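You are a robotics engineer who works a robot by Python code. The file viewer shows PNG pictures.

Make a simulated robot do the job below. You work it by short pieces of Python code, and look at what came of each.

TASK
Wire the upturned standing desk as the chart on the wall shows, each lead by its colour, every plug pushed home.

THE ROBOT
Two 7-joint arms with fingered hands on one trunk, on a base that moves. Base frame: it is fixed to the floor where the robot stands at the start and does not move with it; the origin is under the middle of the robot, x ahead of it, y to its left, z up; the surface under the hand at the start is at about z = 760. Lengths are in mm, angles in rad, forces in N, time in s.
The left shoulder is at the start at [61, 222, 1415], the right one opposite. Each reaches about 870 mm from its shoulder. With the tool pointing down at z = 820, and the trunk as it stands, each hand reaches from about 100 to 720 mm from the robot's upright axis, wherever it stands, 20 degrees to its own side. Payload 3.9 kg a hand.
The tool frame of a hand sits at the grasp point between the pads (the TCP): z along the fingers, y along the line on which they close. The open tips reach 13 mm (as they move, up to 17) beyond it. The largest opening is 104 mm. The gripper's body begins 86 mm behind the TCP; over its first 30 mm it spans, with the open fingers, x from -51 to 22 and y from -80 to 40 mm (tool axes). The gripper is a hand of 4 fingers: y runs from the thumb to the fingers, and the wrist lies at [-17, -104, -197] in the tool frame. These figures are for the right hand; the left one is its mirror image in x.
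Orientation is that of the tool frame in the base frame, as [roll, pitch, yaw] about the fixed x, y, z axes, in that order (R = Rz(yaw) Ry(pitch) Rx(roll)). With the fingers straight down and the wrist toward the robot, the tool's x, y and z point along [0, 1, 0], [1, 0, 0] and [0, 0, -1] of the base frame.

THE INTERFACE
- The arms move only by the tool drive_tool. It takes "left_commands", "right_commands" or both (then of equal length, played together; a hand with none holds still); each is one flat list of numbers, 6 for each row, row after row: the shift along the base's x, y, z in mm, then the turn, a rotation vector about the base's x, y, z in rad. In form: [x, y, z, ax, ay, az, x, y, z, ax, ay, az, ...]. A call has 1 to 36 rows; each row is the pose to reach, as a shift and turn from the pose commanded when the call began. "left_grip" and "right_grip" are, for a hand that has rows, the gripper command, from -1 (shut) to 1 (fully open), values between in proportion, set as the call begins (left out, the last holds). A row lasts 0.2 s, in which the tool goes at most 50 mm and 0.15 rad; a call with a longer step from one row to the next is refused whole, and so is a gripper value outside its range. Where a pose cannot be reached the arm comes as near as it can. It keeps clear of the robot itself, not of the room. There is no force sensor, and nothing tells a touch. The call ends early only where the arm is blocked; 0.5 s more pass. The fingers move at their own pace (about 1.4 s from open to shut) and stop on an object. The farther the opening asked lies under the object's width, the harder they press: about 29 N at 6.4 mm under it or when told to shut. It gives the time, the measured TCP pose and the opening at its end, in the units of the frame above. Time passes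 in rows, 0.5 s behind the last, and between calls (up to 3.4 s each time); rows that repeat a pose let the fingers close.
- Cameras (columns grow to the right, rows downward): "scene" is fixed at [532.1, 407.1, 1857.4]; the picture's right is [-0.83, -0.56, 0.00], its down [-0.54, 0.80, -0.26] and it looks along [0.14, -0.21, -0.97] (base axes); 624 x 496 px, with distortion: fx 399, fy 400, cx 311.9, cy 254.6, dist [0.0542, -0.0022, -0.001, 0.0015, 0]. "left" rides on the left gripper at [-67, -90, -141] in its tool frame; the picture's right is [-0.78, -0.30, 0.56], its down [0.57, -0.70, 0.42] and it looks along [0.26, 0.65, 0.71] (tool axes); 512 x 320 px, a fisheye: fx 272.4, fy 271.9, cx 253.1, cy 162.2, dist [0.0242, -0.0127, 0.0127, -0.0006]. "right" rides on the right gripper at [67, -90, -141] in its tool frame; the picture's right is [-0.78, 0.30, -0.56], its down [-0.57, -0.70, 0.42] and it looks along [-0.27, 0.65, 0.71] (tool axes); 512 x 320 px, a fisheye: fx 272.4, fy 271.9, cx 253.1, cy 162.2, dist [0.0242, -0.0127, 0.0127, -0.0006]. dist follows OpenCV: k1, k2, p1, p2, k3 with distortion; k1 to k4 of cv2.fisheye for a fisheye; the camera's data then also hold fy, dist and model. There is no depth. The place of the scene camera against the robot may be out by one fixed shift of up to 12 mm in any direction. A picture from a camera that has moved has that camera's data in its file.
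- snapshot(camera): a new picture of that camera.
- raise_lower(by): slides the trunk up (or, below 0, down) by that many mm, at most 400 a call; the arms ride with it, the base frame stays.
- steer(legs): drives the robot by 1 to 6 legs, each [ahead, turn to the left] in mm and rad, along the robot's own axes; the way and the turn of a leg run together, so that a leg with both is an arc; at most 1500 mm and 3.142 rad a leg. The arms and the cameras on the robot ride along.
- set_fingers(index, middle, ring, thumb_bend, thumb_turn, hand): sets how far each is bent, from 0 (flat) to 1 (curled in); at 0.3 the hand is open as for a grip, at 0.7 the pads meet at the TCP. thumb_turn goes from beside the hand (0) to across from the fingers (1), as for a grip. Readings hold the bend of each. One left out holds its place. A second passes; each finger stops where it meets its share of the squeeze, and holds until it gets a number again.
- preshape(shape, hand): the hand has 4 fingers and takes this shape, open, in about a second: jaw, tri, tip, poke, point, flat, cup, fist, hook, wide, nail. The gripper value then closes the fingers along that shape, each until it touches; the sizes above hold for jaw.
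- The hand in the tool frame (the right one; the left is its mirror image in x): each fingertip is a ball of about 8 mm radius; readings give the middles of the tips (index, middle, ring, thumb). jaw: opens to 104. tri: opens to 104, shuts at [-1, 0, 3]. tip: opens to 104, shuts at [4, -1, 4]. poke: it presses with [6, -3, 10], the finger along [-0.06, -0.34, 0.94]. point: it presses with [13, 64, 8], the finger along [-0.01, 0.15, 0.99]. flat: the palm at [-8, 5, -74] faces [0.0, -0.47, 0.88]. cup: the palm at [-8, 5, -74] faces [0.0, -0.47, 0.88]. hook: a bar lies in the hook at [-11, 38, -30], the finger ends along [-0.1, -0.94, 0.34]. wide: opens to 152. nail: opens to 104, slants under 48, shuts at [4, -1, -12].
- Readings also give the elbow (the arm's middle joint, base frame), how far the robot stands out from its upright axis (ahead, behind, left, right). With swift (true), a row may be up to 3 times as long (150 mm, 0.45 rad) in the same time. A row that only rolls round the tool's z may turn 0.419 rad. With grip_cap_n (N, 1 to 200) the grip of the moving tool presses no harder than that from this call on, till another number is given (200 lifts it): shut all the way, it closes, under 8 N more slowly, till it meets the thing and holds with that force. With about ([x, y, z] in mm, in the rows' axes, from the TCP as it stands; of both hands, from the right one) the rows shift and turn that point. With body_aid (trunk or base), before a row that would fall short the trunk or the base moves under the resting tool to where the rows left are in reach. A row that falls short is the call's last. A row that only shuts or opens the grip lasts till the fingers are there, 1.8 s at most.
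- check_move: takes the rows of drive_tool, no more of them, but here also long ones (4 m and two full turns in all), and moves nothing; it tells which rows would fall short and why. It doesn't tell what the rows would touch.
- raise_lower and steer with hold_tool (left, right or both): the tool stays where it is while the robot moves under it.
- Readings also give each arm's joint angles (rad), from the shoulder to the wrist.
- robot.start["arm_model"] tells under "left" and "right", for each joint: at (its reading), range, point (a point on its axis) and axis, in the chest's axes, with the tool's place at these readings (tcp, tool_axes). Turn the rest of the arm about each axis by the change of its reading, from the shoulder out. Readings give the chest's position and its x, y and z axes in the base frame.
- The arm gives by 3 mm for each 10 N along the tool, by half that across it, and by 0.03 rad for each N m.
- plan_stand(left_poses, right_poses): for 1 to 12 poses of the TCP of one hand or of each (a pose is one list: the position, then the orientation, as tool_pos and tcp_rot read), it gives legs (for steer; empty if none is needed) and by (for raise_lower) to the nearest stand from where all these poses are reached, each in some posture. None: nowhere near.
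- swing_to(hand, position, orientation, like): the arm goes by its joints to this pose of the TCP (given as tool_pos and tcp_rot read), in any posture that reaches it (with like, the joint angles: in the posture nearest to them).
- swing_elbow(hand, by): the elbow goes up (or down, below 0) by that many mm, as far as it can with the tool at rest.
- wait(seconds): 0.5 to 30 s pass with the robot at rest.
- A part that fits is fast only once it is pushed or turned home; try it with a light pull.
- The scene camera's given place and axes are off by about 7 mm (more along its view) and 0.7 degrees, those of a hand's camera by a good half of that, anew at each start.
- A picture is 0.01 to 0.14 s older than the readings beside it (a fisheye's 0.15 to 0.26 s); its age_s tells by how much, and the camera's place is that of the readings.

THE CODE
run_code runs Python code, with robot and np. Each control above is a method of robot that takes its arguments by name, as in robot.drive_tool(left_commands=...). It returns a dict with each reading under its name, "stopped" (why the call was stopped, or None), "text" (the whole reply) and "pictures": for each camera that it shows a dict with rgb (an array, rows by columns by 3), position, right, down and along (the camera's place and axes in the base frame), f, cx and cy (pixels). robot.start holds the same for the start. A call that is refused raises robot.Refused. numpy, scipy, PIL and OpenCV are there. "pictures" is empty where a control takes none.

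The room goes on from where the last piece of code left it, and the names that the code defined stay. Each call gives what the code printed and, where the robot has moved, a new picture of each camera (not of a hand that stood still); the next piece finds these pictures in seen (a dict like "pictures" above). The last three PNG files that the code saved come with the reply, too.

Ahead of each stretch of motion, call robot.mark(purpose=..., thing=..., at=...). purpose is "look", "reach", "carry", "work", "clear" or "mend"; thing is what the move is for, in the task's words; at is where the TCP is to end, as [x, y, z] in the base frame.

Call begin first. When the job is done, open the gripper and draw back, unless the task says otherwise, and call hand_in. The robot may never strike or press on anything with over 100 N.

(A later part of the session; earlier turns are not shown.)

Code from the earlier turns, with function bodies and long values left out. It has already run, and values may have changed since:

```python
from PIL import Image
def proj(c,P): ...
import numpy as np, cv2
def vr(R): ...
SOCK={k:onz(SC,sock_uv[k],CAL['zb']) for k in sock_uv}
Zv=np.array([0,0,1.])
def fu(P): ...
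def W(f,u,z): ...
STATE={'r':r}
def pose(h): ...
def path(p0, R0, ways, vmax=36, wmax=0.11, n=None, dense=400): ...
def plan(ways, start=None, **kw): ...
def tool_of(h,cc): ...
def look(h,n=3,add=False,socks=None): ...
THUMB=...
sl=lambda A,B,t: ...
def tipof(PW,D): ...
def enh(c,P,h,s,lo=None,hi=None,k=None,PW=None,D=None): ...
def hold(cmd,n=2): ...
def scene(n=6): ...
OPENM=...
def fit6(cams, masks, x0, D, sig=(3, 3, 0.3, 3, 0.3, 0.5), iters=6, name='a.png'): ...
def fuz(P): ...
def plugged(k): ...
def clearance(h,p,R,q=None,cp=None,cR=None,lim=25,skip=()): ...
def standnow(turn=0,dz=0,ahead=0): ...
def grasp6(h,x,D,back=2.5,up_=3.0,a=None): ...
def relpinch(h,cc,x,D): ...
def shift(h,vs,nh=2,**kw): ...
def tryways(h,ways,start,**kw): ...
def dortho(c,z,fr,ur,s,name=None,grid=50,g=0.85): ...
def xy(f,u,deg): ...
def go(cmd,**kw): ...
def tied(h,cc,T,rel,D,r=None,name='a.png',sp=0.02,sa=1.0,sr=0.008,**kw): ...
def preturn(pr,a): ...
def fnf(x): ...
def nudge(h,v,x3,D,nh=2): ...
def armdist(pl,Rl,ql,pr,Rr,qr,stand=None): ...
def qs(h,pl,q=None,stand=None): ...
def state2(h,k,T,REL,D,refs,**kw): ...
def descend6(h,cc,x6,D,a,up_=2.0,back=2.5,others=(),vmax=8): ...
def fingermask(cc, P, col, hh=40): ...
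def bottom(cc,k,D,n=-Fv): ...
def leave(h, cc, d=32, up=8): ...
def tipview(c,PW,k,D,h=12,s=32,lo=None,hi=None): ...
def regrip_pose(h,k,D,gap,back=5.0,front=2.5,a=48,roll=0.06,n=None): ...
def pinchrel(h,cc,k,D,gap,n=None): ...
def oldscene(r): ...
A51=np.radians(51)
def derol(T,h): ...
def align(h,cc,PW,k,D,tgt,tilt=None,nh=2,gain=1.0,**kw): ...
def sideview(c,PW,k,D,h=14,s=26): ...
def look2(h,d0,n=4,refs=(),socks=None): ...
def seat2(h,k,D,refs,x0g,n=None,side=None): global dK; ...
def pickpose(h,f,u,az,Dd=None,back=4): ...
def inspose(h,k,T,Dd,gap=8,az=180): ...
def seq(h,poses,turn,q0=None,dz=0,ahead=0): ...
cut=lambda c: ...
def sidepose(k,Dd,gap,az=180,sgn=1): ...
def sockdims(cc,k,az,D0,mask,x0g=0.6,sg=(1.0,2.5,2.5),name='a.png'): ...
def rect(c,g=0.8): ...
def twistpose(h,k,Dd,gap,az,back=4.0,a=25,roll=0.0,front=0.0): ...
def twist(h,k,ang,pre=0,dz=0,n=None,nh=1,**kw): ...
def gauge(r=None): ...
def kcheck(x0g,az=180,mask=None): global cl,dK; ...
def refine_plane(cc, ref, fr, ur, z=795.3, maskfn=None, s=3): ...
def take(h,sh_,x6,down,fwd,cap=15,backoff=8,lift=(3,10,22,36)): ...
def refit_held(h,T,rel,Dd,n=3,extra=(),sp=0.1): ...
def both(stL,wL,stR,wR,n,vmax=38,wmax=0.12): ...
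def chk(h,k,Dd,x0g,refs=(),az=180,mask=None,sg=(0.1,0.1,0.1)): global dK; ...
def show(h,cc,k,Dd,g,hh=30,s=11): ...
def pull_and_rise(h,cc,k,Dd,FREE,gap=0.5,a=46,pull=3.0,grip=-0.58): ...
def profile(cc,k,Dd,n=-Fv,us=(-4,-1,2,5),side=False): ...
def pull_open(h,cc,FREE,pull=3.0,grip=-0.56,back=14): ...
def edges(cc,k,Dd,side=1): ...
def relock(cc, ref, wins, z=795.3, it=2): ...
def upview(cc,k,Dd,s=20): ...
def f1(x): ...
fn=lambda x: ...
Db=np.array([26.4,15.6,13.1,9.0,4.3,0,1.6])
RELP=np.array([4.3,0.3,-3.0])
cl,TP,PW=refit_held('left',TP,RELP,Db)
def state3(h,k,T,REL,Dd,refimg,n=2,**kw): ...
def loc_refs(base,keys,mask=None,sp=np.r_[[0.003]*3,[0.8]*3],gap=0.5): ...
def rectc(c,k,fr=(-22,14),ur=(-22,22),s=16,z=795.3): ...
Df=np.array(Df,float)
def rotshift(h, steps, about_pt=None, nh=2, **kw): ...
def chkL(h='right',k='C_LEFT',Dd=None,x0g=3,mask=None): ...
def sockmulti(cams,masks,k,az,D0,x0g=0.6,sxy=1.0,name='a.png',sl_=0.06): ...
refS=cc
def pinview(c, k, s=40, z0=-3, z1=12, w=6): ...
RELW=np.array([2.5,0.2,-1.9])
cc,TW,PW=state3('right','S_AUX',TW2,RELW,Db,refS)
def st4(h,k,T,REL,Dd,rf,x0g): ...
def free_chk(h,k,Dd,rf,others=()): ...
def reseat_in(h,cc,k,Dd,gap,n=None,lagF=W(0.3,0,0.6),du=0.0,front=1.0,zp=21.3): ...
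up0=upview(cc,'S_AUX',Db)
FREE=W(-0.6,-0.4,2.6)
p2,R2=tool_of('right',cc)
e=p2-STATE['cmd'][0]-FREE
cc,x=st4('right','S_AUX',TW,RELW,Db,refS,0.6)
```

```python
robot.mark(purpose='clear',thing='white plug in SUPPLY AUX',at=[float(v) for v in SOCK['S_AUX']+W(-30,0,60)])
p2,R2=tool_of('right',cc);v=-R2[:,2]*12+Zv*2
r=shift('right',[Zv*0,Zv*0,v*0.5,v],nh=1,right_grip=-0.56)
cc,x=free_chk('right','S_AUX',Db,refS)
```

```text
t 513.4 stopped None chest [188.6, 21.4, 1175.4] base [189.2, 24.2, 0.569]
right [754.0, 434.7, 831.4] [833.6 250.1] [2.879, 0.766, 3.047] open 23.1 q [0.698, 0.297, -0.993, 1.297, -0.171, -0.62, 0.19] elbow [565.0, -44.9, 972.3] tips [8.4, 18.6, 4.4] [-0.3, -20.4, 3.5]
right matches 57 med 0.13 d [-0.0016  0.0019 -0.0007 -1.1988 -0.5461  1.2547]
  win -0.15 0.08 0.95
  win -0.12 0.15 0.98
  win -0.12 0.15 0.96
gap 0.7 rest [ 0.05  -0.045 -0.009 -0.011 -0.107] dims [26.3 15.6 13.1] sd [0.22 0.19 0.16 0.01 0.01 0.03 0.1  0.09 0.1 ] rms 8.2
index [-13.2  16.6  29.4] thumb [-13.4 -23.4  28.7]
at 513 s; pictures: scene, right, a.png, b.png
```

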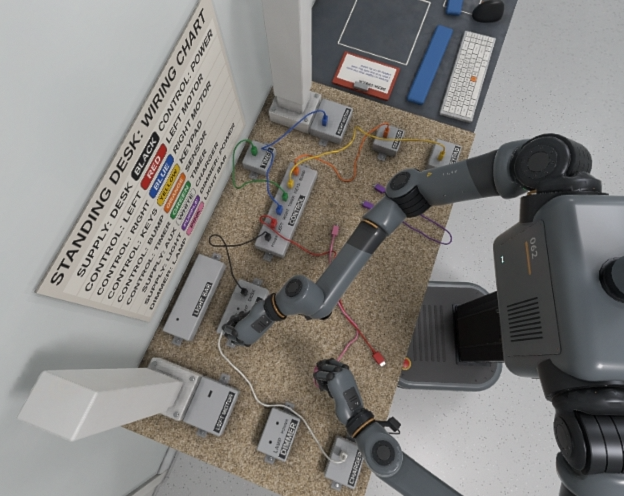

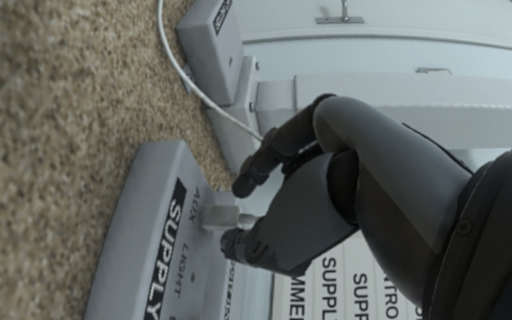

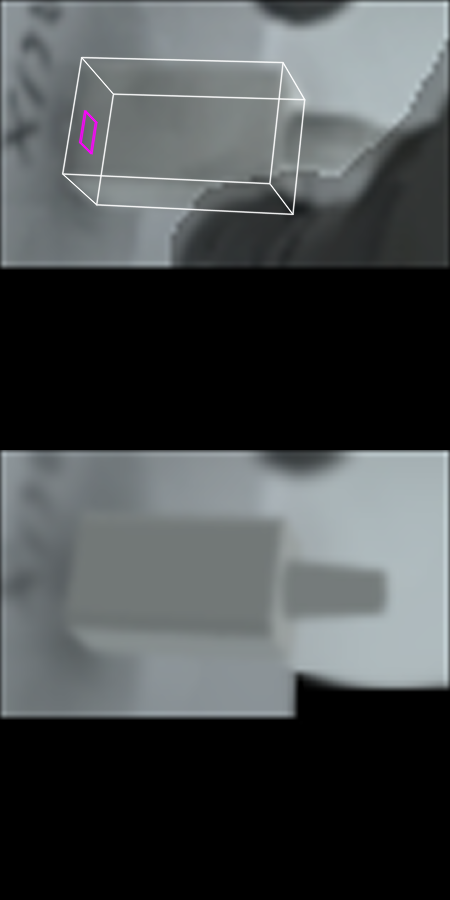

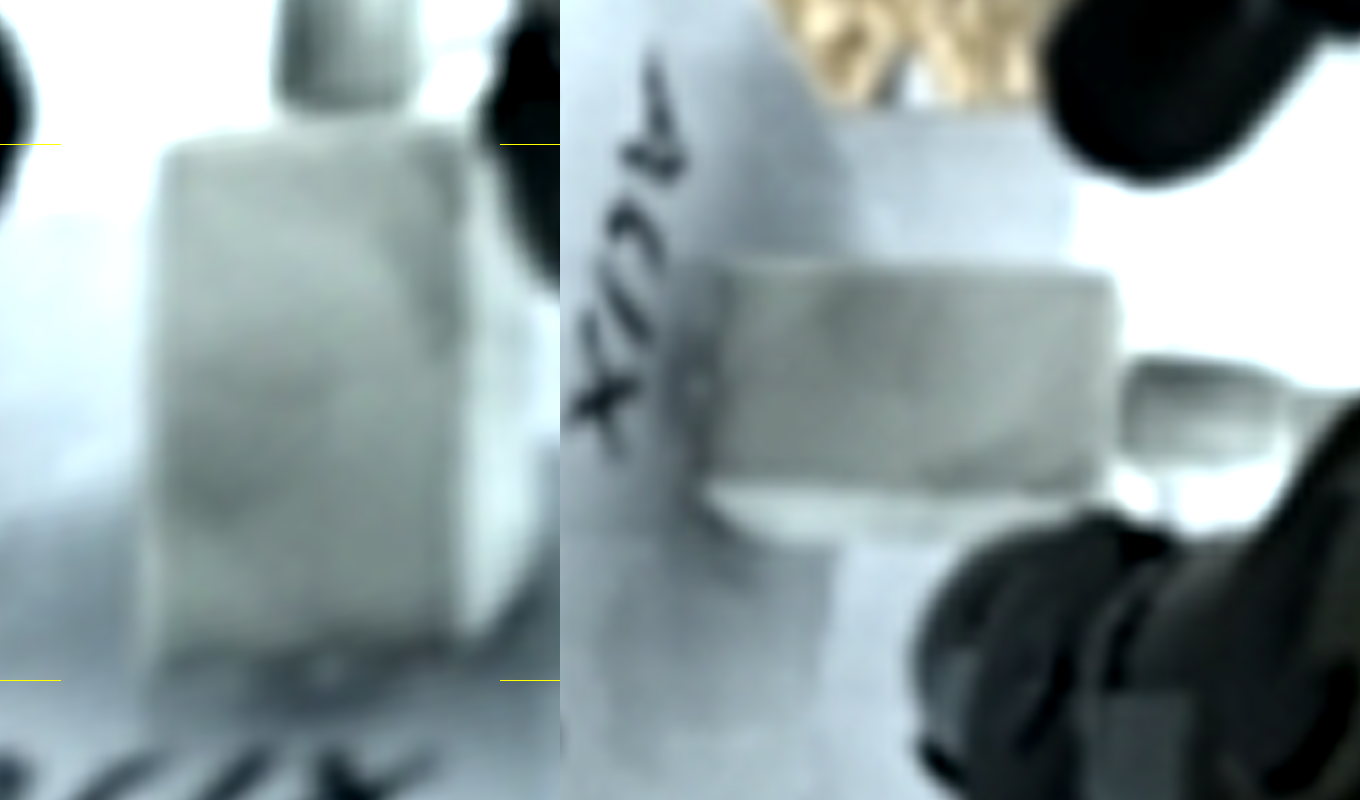

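```python
plugged('S_AUX')
cs=scene(8);cl=look('left',4)
dortho(cs,762,(370,1040),(-330,560),1.6,'b.png')
xR=fit6([cs],[None],np.r_[xy(460,193,148),0,0,0],Df,sig=(3,3,0.3,0.1,0.02,0.02))
print(np.round(fu(np.r_[xR[:2],0]),1),np.degrees(xR[2]-0.231))
pR,RR,TR=grasp6('right',xR,Df,back=4.5,up_=9.3-Df[2]/2,a=A51)
p2,R2,w1=leave('right',cc,d=30,up=22)
pL,RL=pose('left');qL=np.array(STATE['r']['left_joint angles'])
print(np.round(fuz(vr(RR@R2.T)),2))
ways=[w1,(W(720,150,915),sl(R2,RR,0.35)),(W(590,120,895),sl(R2,RR,0.8)),(pR+Zv*60+W(10,-10,0),sl(R2,RR,0.99)),(pR+Zv*17,RR)]
print(tryways('right',ways,(p2,R2),vmax=42,wmax=0.13))
pl=path(p2,R2,ways,vmax=42,wmax=0.13);Q=qs('right',pl)
for i in list(range(0,len(pl),2))+[len(pl)-1]: print(i,np.round(fuz(pl[i][0])),np.round(Q[i],2),armdist(pL,RL,qL,*pl[i],Q[i]),'wrist',np.round(fuz(pl[i][0]+pl[i][1]@[-17,-104,-197])),'cam',np.round(fuz(pl[i][0]+pl[i][1]@[67,-90,-141])),clearance('right',*pl[i],Q[i],*standnow(),skip=('DESK',)))
```

```text
left matches 159 med 0.1 d [-0.0014  0.0019 -0.0023  0.5001  1.8229 -1.0436]
fit [404.71 294.28   2.78  -0.     0.    -0.  ] sd [0.16 0.16 0.01 0.1  0.02 0.02] rms [9.83]
[461.4 193.6] 145.85211911585637
[ 0.43  1.44 -0.48]
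(18, 'every row is in reach')
0 [827. 251. 847.] [ 0.71  0.31 -1.    1.36 -0.14 -0.67  0.18] (63, 'idx3', 'j6') wrist [683. 140. 976.] cam [668. 175. 882.] {'P_S_AUX': ('idx1', 16), 'Q_S_AUX': ('idx1', 11)}
2 [789. 231. 892.] [ 0.68  0.4  -0.95  1.66  0.04 -0.9   0.16] (77, 'idx3', 'cam') wrist [ 658.  120. 1036.] cam [632. 160. 946.] {}
4 [744. 172. 912.] [ 0.56  0.53 -0.83  1.97  0.25 -1.1   0.21] (125, 'ring1', 'idx3') wrist [ 641.   59. 1075.] cam [598. 108. 996.] {}
6 [700. 140. 914.] [ 0.45  0.57 -0.73  2.14  0.4  -1.21  0.32] (124, 'ring1', 'idx3') wrist [ 628.   22. 1090.] cam [ 573.   80. 1027.] {}
8 [655. 122. 909.] [ 0.33  0.58 -0.66  2.25  0.52 -1.28  0.44] (111, 'idx3', 'idx2') wrist [ 615.   -4. 1089.] cam [ 552.   62. 1044.] {}
10 [605. 117. 899.] [ 0.22  0.55 -0.63  2.33  0.6  -1.31  0.58] (92, 'idx3', 'idx2') wrist [ 598.  -19. 1075.] cam [ 532.   54. 1050.] {}
12 [539. 142. 876.] [ 0.1   0.48 -0.74  2.36  0.51 -1.28  0.73] (60, 'idx3', 'idx3') wrist [ 554.   -5. 1044.] cam [ 490.   74. 1035.] {}
14 [480. 177. 830.] [-0.    0.39 -0.89  2.26  0.39 -1.16  0.83] (53, 'idx3', 'idx3') wrist [513.  22. 988.] cam [452. 103. 992.] {}
16 [469. 188. 785.] [-0.03  0.37 -0.94  2.14  0.36 -1.03  0.81] (65, 'idx3', 'palmI') wrist [504.  31. 941.] cam [444. 113. 948.] {}
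16 [469. 188. 785.] [-0.03  0.37 -0.94  2.14  0.36 -1.03  0.81] (65, 'idx3', 'palmI') wrist [504.  31. 941.] cam [444. 113. 948.] {}
at 513 s; pictures: scene, b.png, a.png
```

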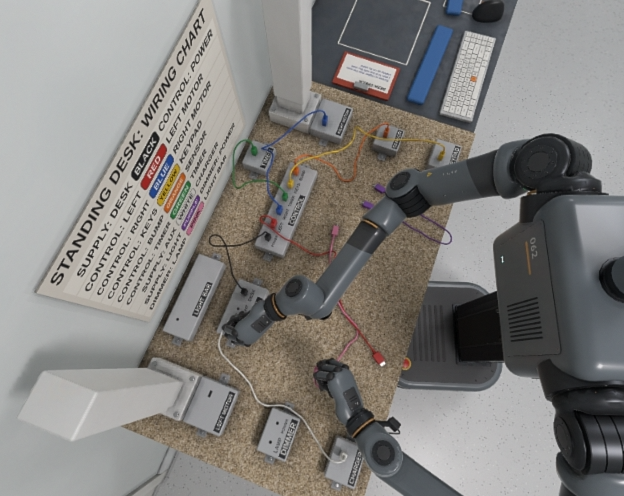

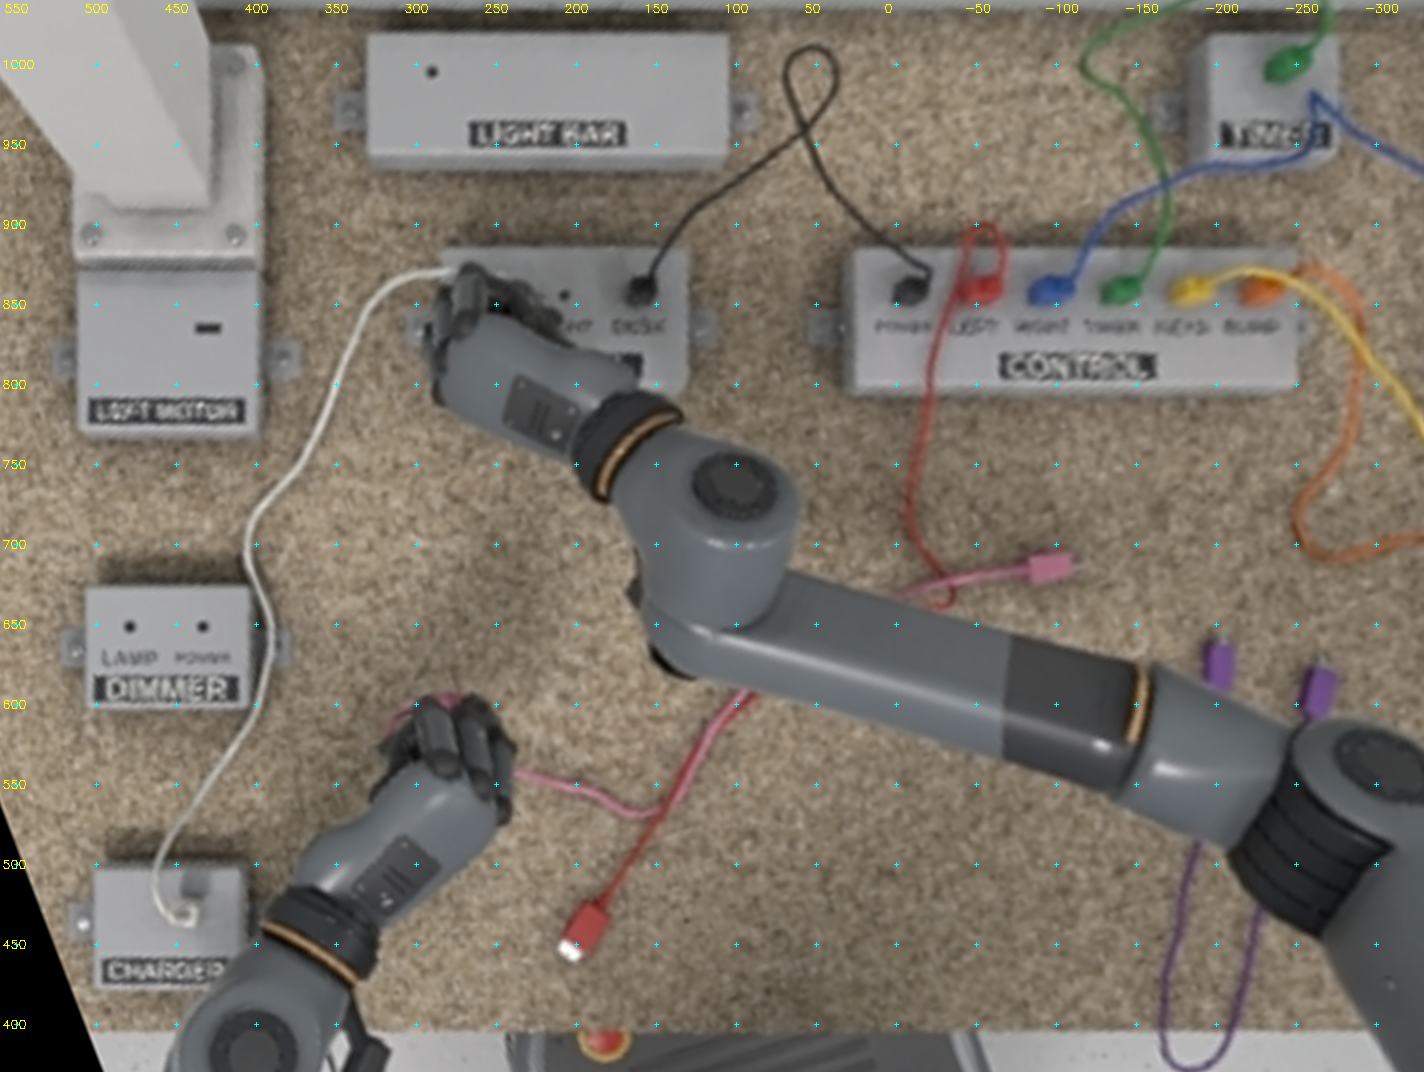

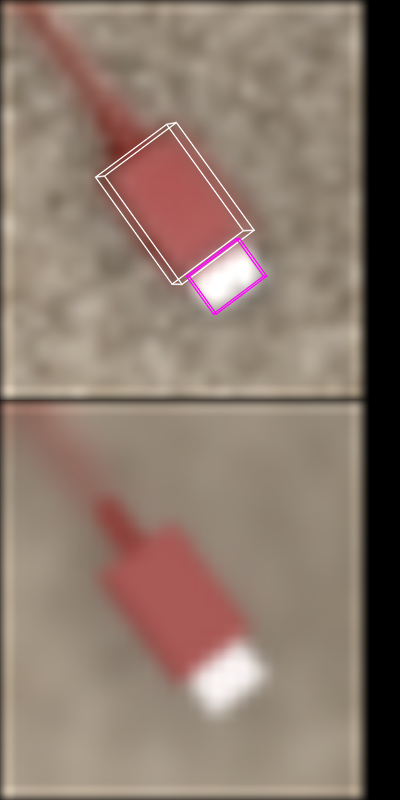

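```python
pR,RR,TR=grasp6('right',xR,Df,back=6,up_=9.3-Df[2]/2,a=A51)
ways=[w1,(W(720,150,915),sl(R2,RR,0.35)),(W(590,112,895),sl(R2,RR,0.8)),(pR+Zv*60+W(8,-14,0),sl(R2,RR,0.99)),(pR+Zv*17,RR)]
robot.mark(purpose='reach',thing='red lead: second plug',at=[float(v) for v in pR])
r=go(hold(plan({'right':ways},start={'right':(p2,R2)},vmax=42,wmax=0.13),1),right_grip=-0.5)
cc=look('right',4);cs=scene();cl=look('left',4)
xR=fit6([cc,cs],[OPENM['right'],None],xR,Df,sig=(3,3,0.3,0.3,0.04,0.05))
print(np.round(fu(np.r_[xR[:2],0]),1),np.degrees(xR[2]-0.231))
T_,sh_,rel_=relpinch('right',cc,xR,Df)
Image.fromarray(cl['rgb']).resize((1024,640),Image.BICUBIC).save('c.png')
```

```text
t 517.5 stopped None chest [188.3, 21.2, 1175.4] base [189.2, 24.2, 0.569]
right [413.1, 285.7, 787.0] [467.6 183.3] [-2.986, -0.665, 2.487] open 26.2 q [-0.082, 0.34, -0.899, 2.154, 0.361, -1.054, 0.745] elbow [399.9, -194.9, 895.6] tips [9.2, 20.6, 4.0] [-0.3, -20.4, 3.5]
right matches 197 med 0.1 d [-0.0021 -0.0003  0.      0.1167  0.039   1.1874]
left matches 134 med 0.11 d [-0.0011  0.0032 -0.0028  0.9344  2.061  -0.3383]
fit [404.89 294.56   2.76   0.12   0.04  -0.06] sd [0.04 0.1  0.   0.17 0.01 0.02] rms [5.52, 9.3]
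[461.7 193.8] 145.04994042882268
pinch rel plug [-7.41  2.39 20.45] height 27.11 ball line [ 0.014 -0.998 -0.056]
at 518 s; pictures: scene, right, a.png, c.png
```

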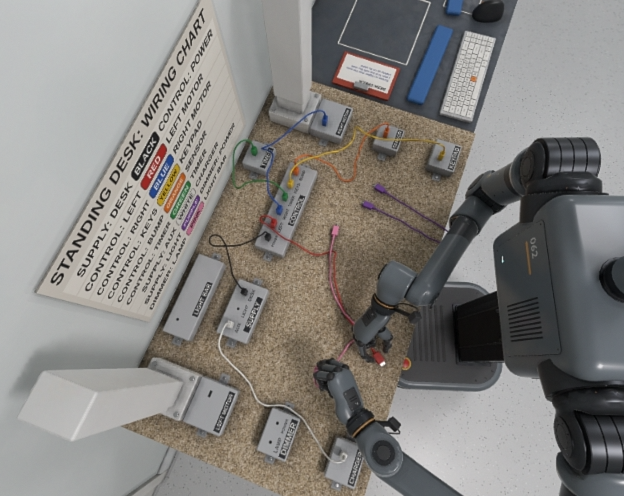

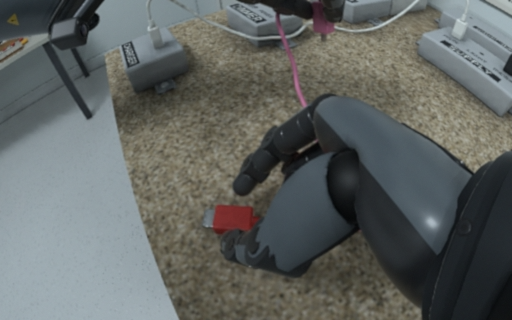

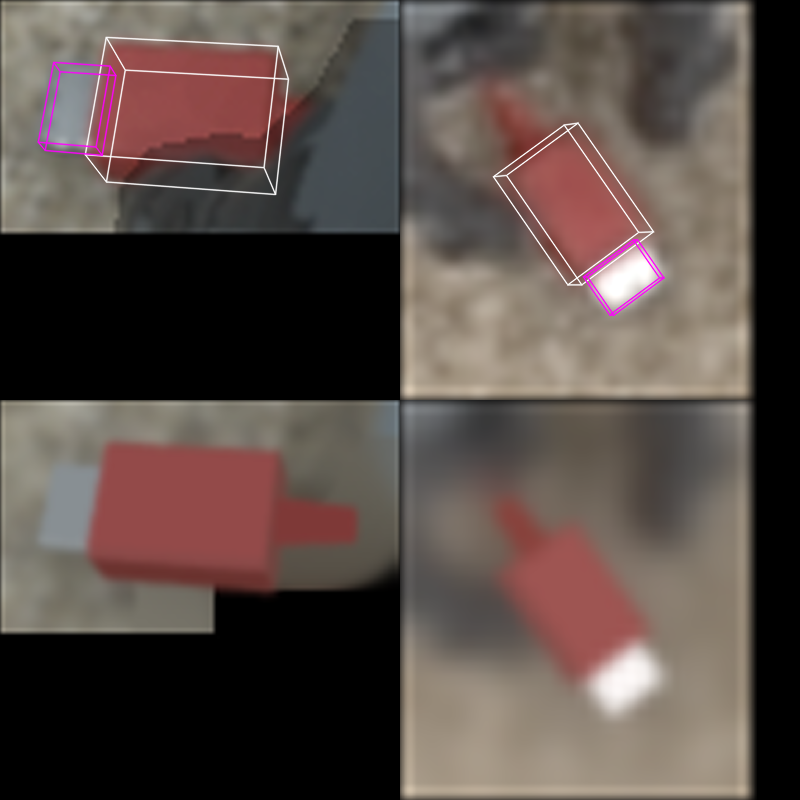

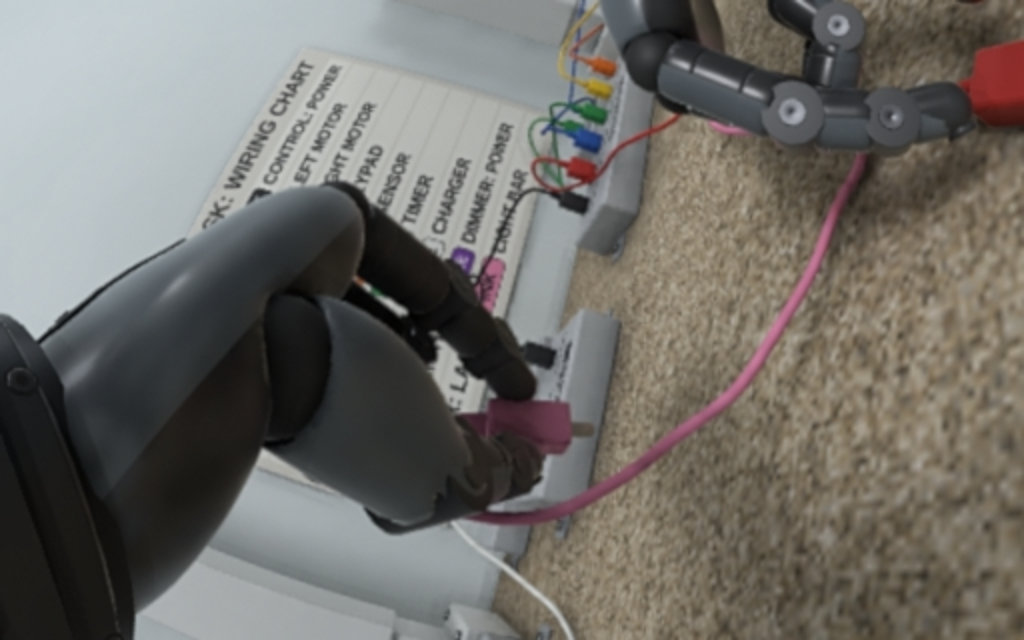

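```python
xR[3:]=0
cc,xb,TR,sh_,rel_=descend6('right',cc,xR,Df,A51,up_=2.6,back=6)
print(np.round(fuz(sh_),2))
```

```text
t 518.8 stopped None chest [188.4, 21.2, 1175.4] base [189.2, 24.2, 0.569]
right [415.7, 291.9, 770.4] [471.6 188.7] [-2.984, -0.664, 2.473] open 26.3 q [-0.082, 0.325, -0.904, 2.096, 0.351, -1.012, 0.742] elbow [400.4, -192.2, 892.1] tips [9.2, 20.6, 4.0] [-0.2, -22.4, 3.3]
right matches 202 med 0.1 d [-0.001  -0.0009 -0.0002 -0.5753 -0.3068  0.8877]
fit [405.04 295.29   2.78  -0.55   0.05  -0.01] sd [0.04 0.12 0.   0.19 0.01 0.01] rms [5.46]
pinch rel plug [-6.01 -1.33  4.56] height 10.78 ball line [-0.011 -1.    -0.008]
[-0.78 -1.12 -0.  ]
at 519 s; pictures: scene, right, a.png, b.png
```

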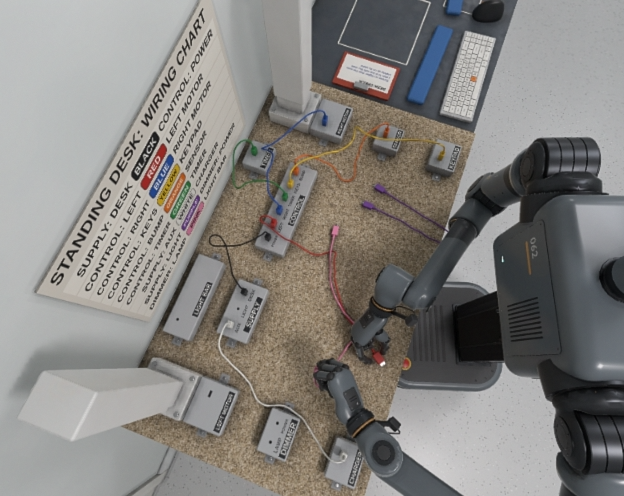

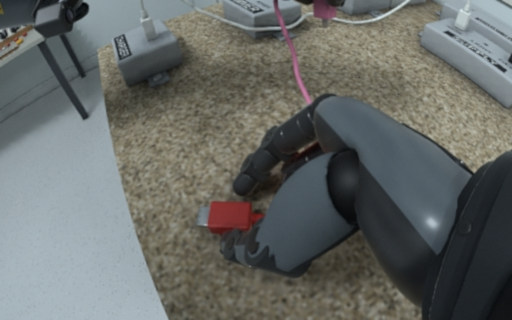

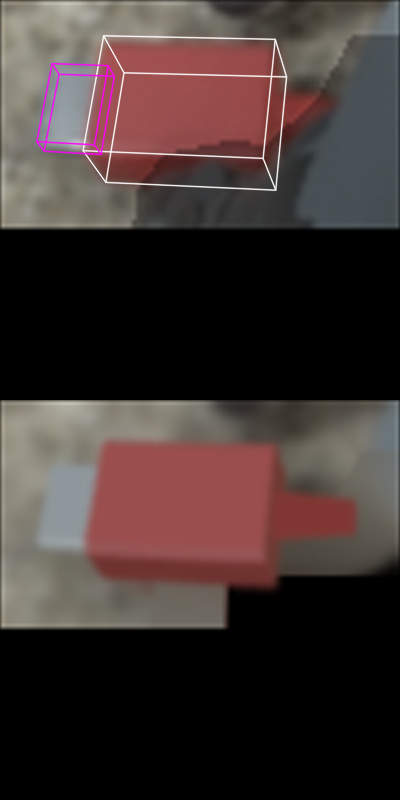

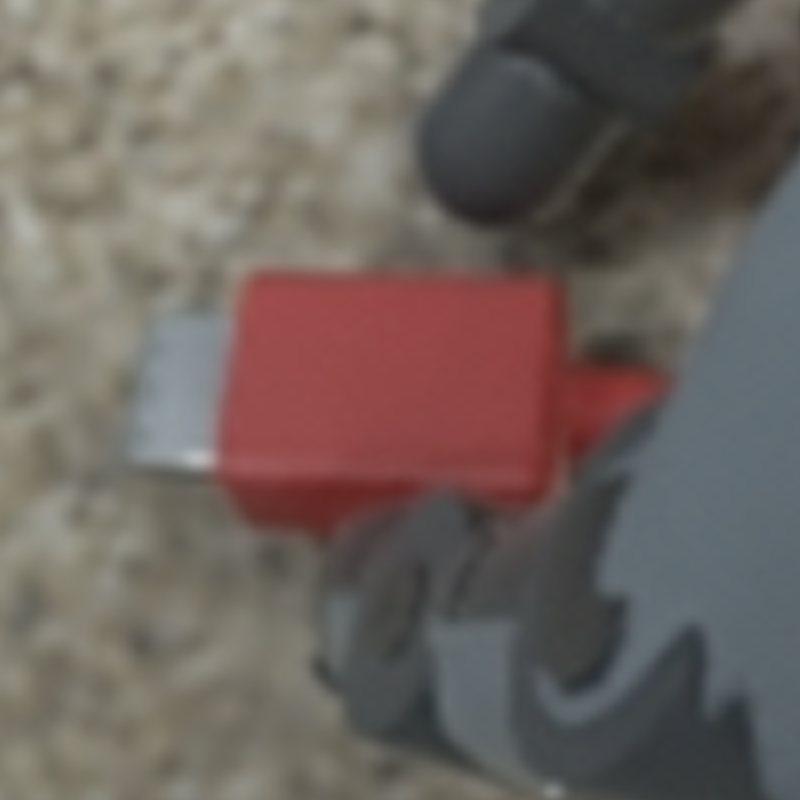

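```python
robot.mark(purpose='carry',thing='red lead: second plug to LEFT MOTOR',at=[float(v) for v in SOCK['LMOTOR']+Zv*40])
r=take('right',sh_*0.85,xb,down=2.8,fwd=0,cap=15,backoff=14,lift=(3,10,22,38))
RELR=np.array([6.0,0,-1.9])
cc,TR,PW=refit_held('right',TR,RELR,Df)
cl=look('left',4);Image.fromarray(cl['rgb']).resize((1024,640),Image.BICUBIC).save('c.png')
```

```text
t 519.4 stopped None chest [188.2, 21.1, 1175.5] base [189.2, 24.2, 0.569]
right [415.7, 291.4, 770.2] [471.5 188.3] [-2.988, -0.667, 2.475] open 26.6 q [-0.084, 0.326, -0.904, 2.096, 0.353, -1.005, 0.738] elbow [399.6, -194.3, 895.3] tips [9.2, 20.6, 4.0] [-0.2, -20.9, 2.6]
t 521.8 stopped None chest [188.5, 21.3, 1175.4] base [189.2, 24.2, 0.569]
right [428.6, 286.0, 804.8] [482.8 180. ] [-2.98, -0.665, 2.471] open 13.3 q [-0.054, 0.346, -0.864, 2.185, 0.394, -1.107, 0.763] elbow [411.7, -192.7, 895.2] tips [7.7, 11.8, 4.0] [-0.3, -18.2, 3.3]
right matches 204 med 0.09 d [-0.0022 -0.0001 -0.0001 -0.1518 -0.0458  1.1301]
in hand change [-1.454 -0.652 -0.236 -0.015 -0.004  0.055] sd [0.06  0.08  0.139 0.012 0.009 0.005] rms [7.9]
rel [ 4.49 -0.87 -2.17]
in hand change [-1.561 -0.749 -0.094 -0.015  0.011 -0.002] sd [0.057 0.089 0.151 0.012 0.009 0.005] rms [8.0]
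rel [ 4.46 -0.71 -1.96]
in hand change [-1.522 -0.746 -0.065 -0.014 -0.005  0.002] sd [0.06  0.089 0.15  0.012 0.009 0.006] rms [8.0]
rel [ 4.47 -0.73 -2.  ]
[[-0.856  0.514 -0.054]
 [-0.514 -0.858 -0.028]
 [-0.061  0.004  0.998]] tool-plug angle 48.1
left matches 134 med 0.11 d [-0.0014  0.002  -0.0022  1.0127  1.7078 -0.5984]
at 522 s; pictures: scene, right, a.png, b.png, c.png
```

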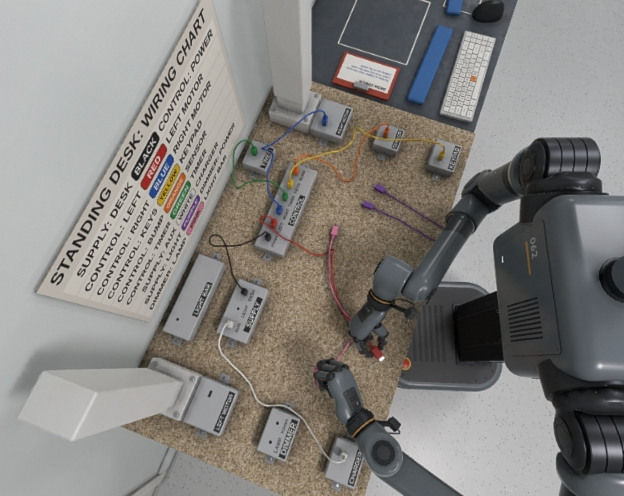

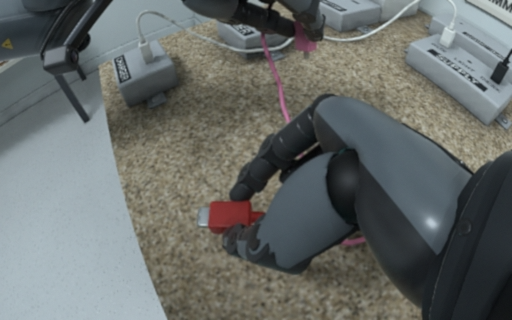

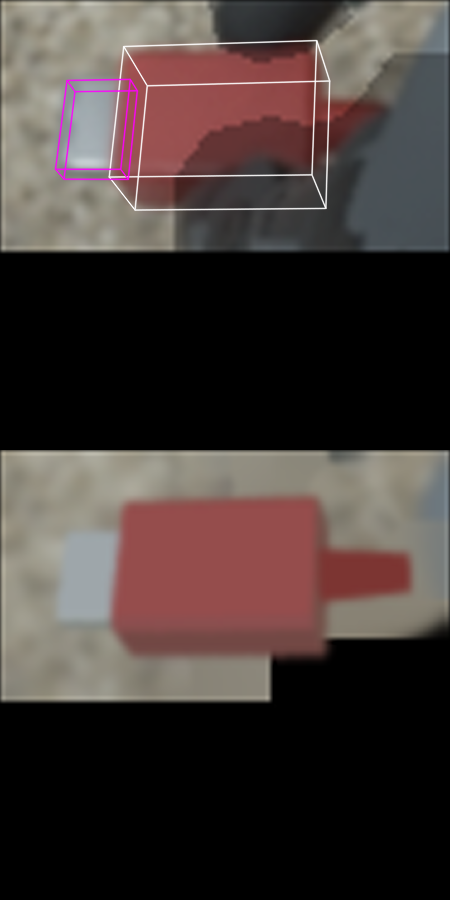

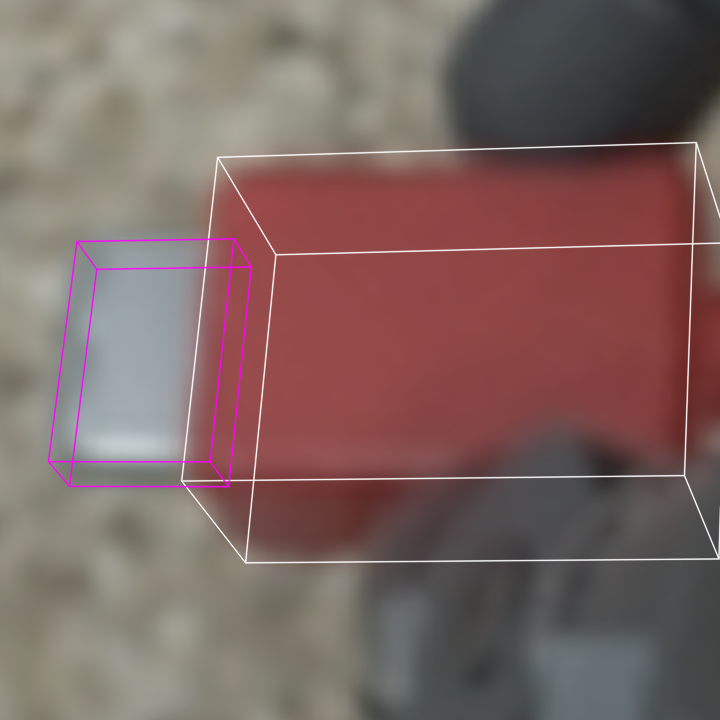

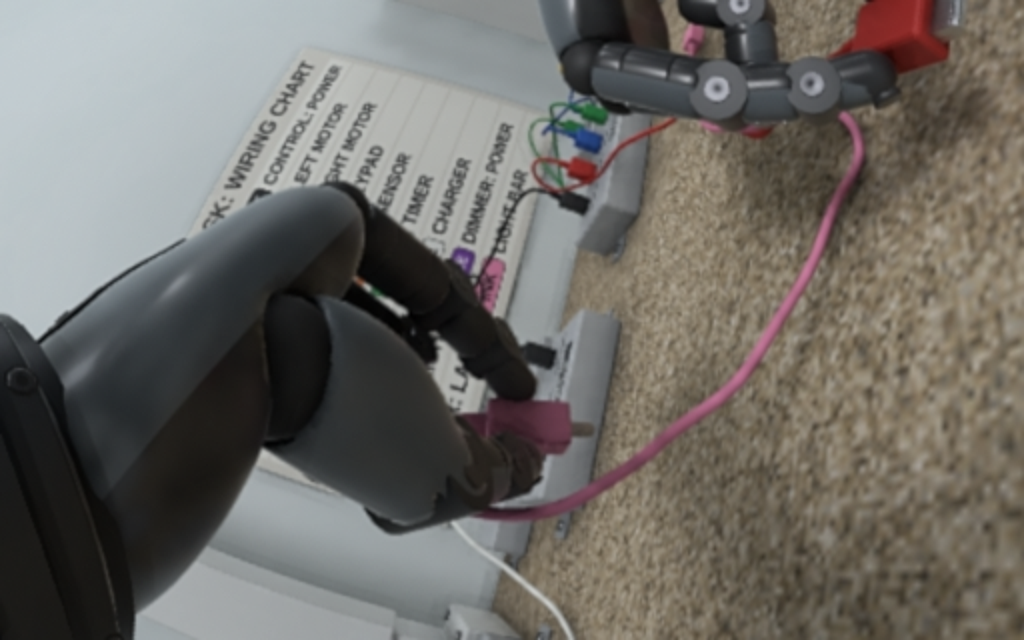

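```python
cc=look('right',8);cl=look('left',6)
TPn,PWp=tied('left',cl,TP,RELP,Db,sp=0.1,sa=1.5,sr=0.02,extra=[(cc,None)])
print(np.round(fuz(PWp[1].T),3),'angle',np.degrees(np.arccos(TPn[1][2,0])),np.degrees(np.arccos(TP[1][2,0])))
Image.fromarray(np.hstack([enh(cc,PWp[0],30,12),enh(cc,SOCK['CHARGER']+Zv*14,22,16.37)[:720]])).save('b.png')
for k_ in ('CHARGER','S_AUX','S_DESK'):
    print(k_,np.round(fuz(np.array(cc['position'])-SOCK[k_])),end=' ');sockmulti([cc],[None],k_,180,Db,sxy=0.3,name='c.png' if k_=='CHARGER' else None)
```

```text
right matches 205 med 0.09 d [-0.0022 -0.     -0.     -0.1756 -0.0406  1.1353]
left matches 133 med 0.11 d [-0.0015  0.002  -0.0022  1.0111  1.6953 -0.6077]
in hand change [-1.629  0.205 -0.645  0.014  0.109 -0.006] sd [0.058 0.064 0.108 0.015 0.01  0.006] rms [12.8, 16.0]
rel [ 3.05  0.47 -3.34]
[[-0.009 -0.212 -0.977]
 [ 0.221 -0.953  0.205]
 [-0.975 -0.214  0.056]] angle 45.73118363869474 51.94890316692162
CHARGER [ -16. -331.  169.] CHARGER gap -0.21 xy [-0.02  0.06] lean F,U [ 0.033 -0.013] twist 0.06 sd [0.76 0.24 0.3  0.01 0.04 0.04] rms [9.9]
S_AUX [-387. -150.  169.] S_AUX gap 3.84 xy [-0.04  0.11] lean F,U [-0.052 -0.033] twist -0.16 sd [0.35 0.28 0.22 0.04 0.02 0.05] rms [6.6]
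S_DESK [-387.  -59.  169.] S_DESK gap -0.01 xy [ 0.13 -0.07] lean F,U [ 0.044 -0.012] twist -0.11 sd [0.25 0.28 0.16 0.03 0.01 0.03] rms [8.2]
at 522 s; pictures: a.png, b.png, c.png
```

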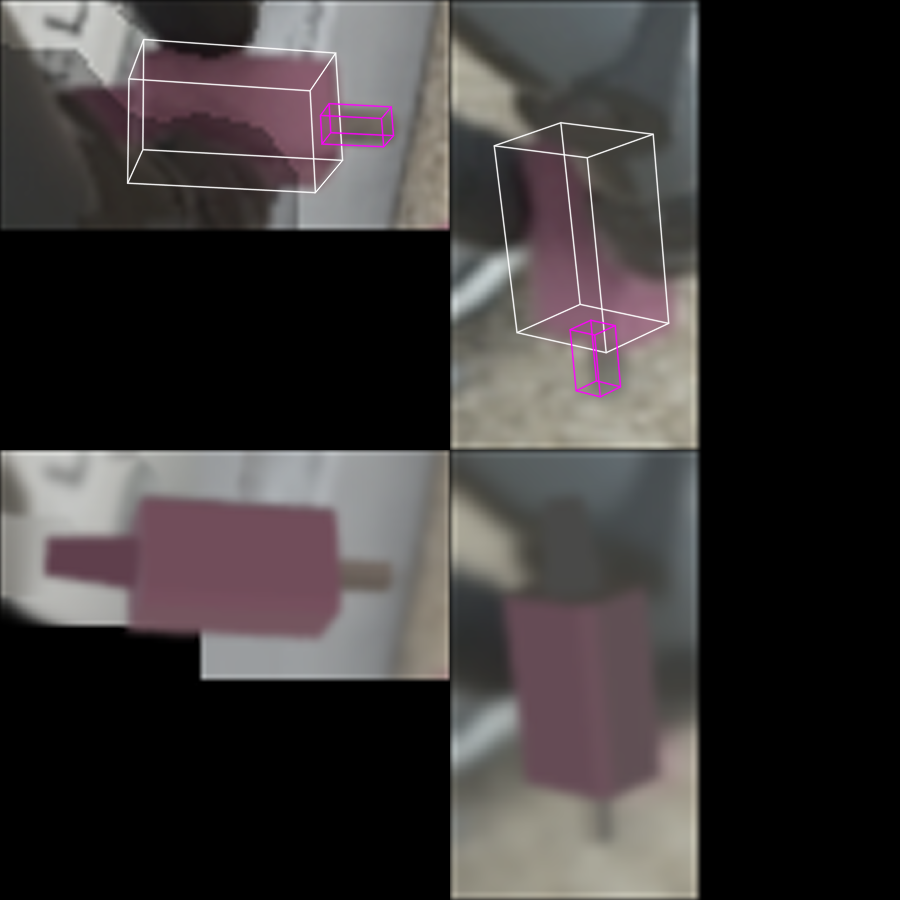

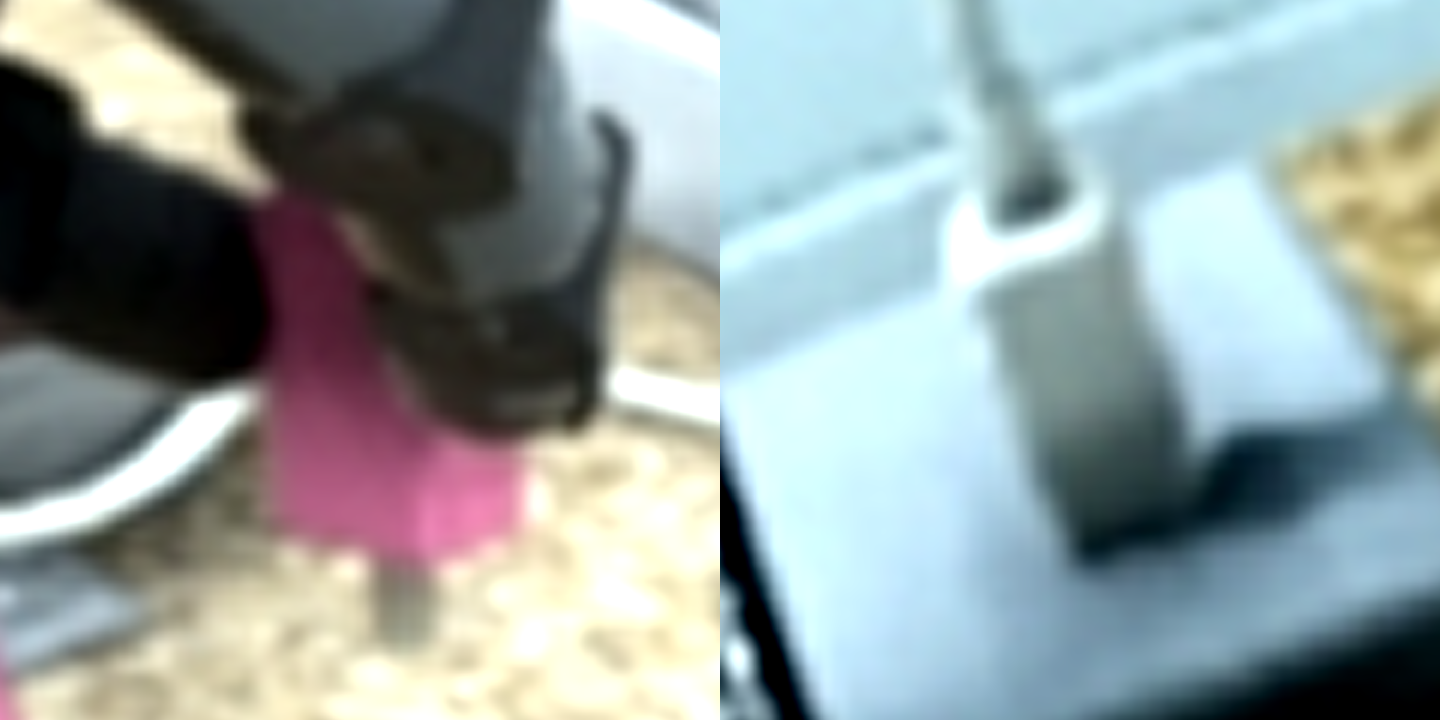

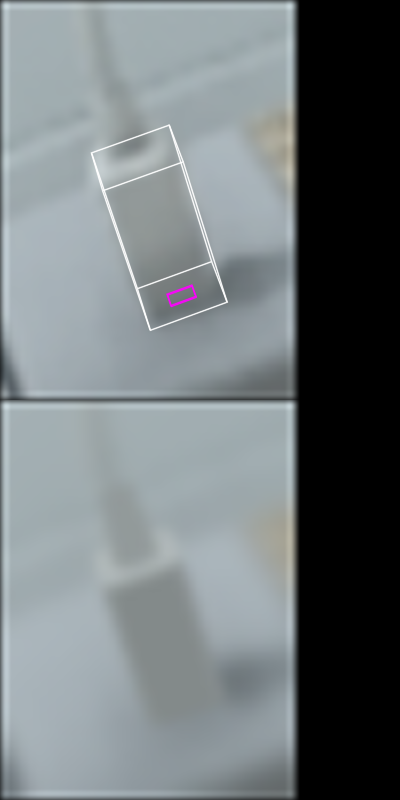

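```python
print(type(THUMB['left']),THUMB['left'].shape,THUMB['left'].dtype,THUMB['left'].mean(),THUMB['left'][250,100],THUMB['left'][20,480])
def polymask(c,P,h,s,polys):
    # polygons given in the coordinates of enh(c,P,h,s)
    u,v=proj(c,P);m=np.zeros(c['rgb'].shape[:2],np.uint8)
    for pl_ in polys: cv2.fillPoly(m,[np.round((np.array(pl_)/s+[u-h,v-h])*16).astype(np.int32)],1,cv2.LINE_8,4)
    return m>0
mk=polymask(cc,PWp[0],30,12,[[(0,0),(720,0),(720,450),(520,455),(420,440),(360,350),(350,270),(300,205),(275,230),(285,330),(260,400),(190,480),(0,560)]])
mk=mk if THUMB['left'][250,100] else ~mk
TPn=TP
for i in range(3): TPn,PWp2=tied('left',cl,TPn,np.array([3.3,0.3,-3.0]),Db,sp=0.1,sa=1.5,sr=0.02,extra=[(cc,mk)])
print(np.round(fuz(PWp2[1].T),3),'angle',np.degrees(np.arccos(TPn[1][2,0])))
```

```text
<class 'numpy.ndarray'> (320, 512) bool 0.960064697265625 True True
in hand change [-0.629  0.067 -0.369  0.017  0.084 -0.013] sd [0.066 0.075 0.133 0.015 0.013 0.006] rms [12.9, 10.8]
rel [ 2.94  0.35 -3.14]
in hand change [-0.185  0.198 -0.391  0.025 -0.016 -0.007] sd [0.075 0.076 0.132 0.015 0.012 0.006] rms [12.8, 10.4]
rel [ 3.06  0.43 -3.45]
in hand change [-0.375  0.18  -0.326  0.023  0.034  0.014] sd [0.07  0.078 0.134 0.015 0.012 0.007] rms [12.8, 10.3]
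rel [ 3.04  0.36 -3.23]
[[-0.016 -0.214 -0.977]
 [ 0.214 -0.955  0.205]
 [-0.977 -0.206  0.061]] angle 46.1366796705095
at 522 s; pictures: a.png
```

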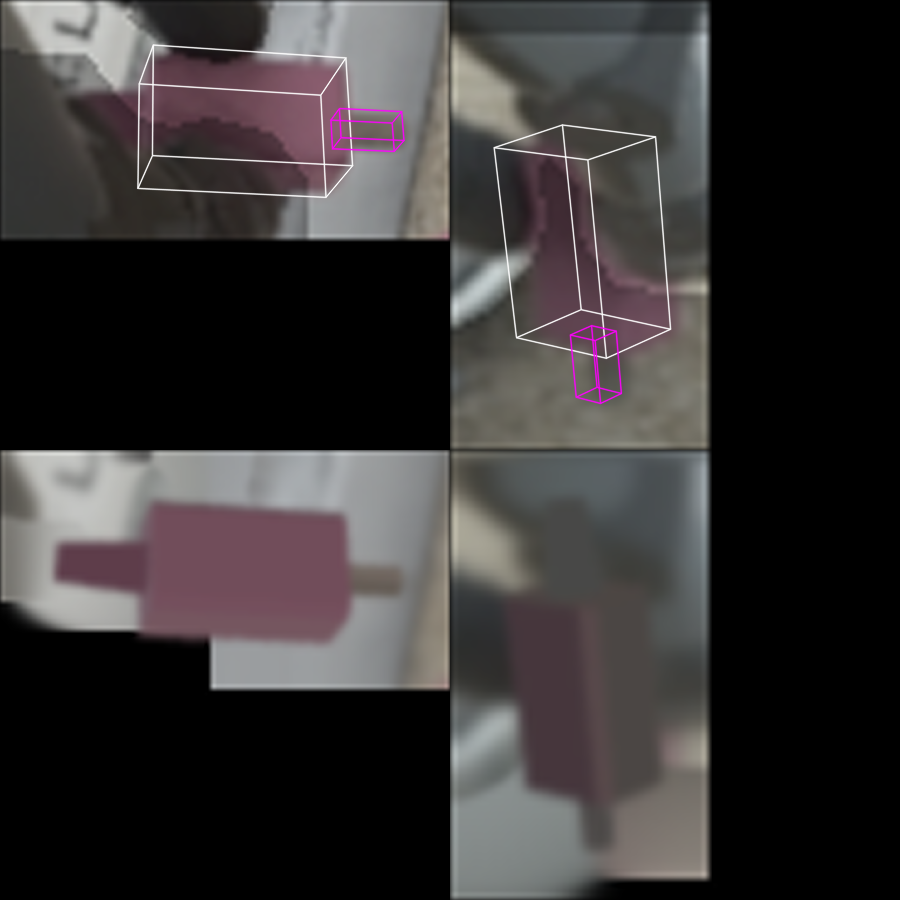

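```python
mk=~mk
TPn=TP
for i in range(4): TPn,PWp2=tied('left',cl,TPn,np.array([3.1,0.3,-3.0]),Db,sp=0.1,sa=1.5,sr=0.02,extra=[(cc,mk)])
print(np.round(fuz(PWp2[1].T),3),'angle',np.degrees(np.arccos(TPn[1][2,0])))
# plain triangulation of the pin's end
Image.fromarray(np.hstack([enh(cc,tipof(PWp2,Db),15,24),enh(cl,tipof(PWp2,Db),15,24)])).save('b.png')
```

```text
in hand change [-0.445  0.156 -0.491  0.014  0.099 -0.009] sd [0.068 0.081 0.137 0.015 0.011 0.006] rms [12.8, 11.1]
rel [ 2.98  0.43 -3.22]
in hand change [ 0.072  0.463 -0.848  0.008  0.014  0.004] sd [0.071 0.077 0.129 0.016 0.01  0.006] rms [12.8, 11.0]
rel [ 3.23  0.72 -3.81]
in hand change [ 0.038  0.349 -0.649  0.003  0.04   0.021] sd [0.067 0.08  0.136 0.016 0.011 0.007] rms [12.9, 11.1]
rel [ 3.29  0.57 -3.52]
in hand change [ 0.35   0.459 -0.849  0.014 -0.002 -0.003] sd [0.07  0.078 0.131 0.016 0.012 0.006] rms [12.9, 10.9]
rel [ 3.44  0.71 -3.87]
[[ 0.035 -0.221 -0.975]
 [ 0.224 -0.949  0.223]
 [-0.974 -0.226  0.016]] angle 43.32230445324542
at 522 s; pictures: a.png, b.png
```

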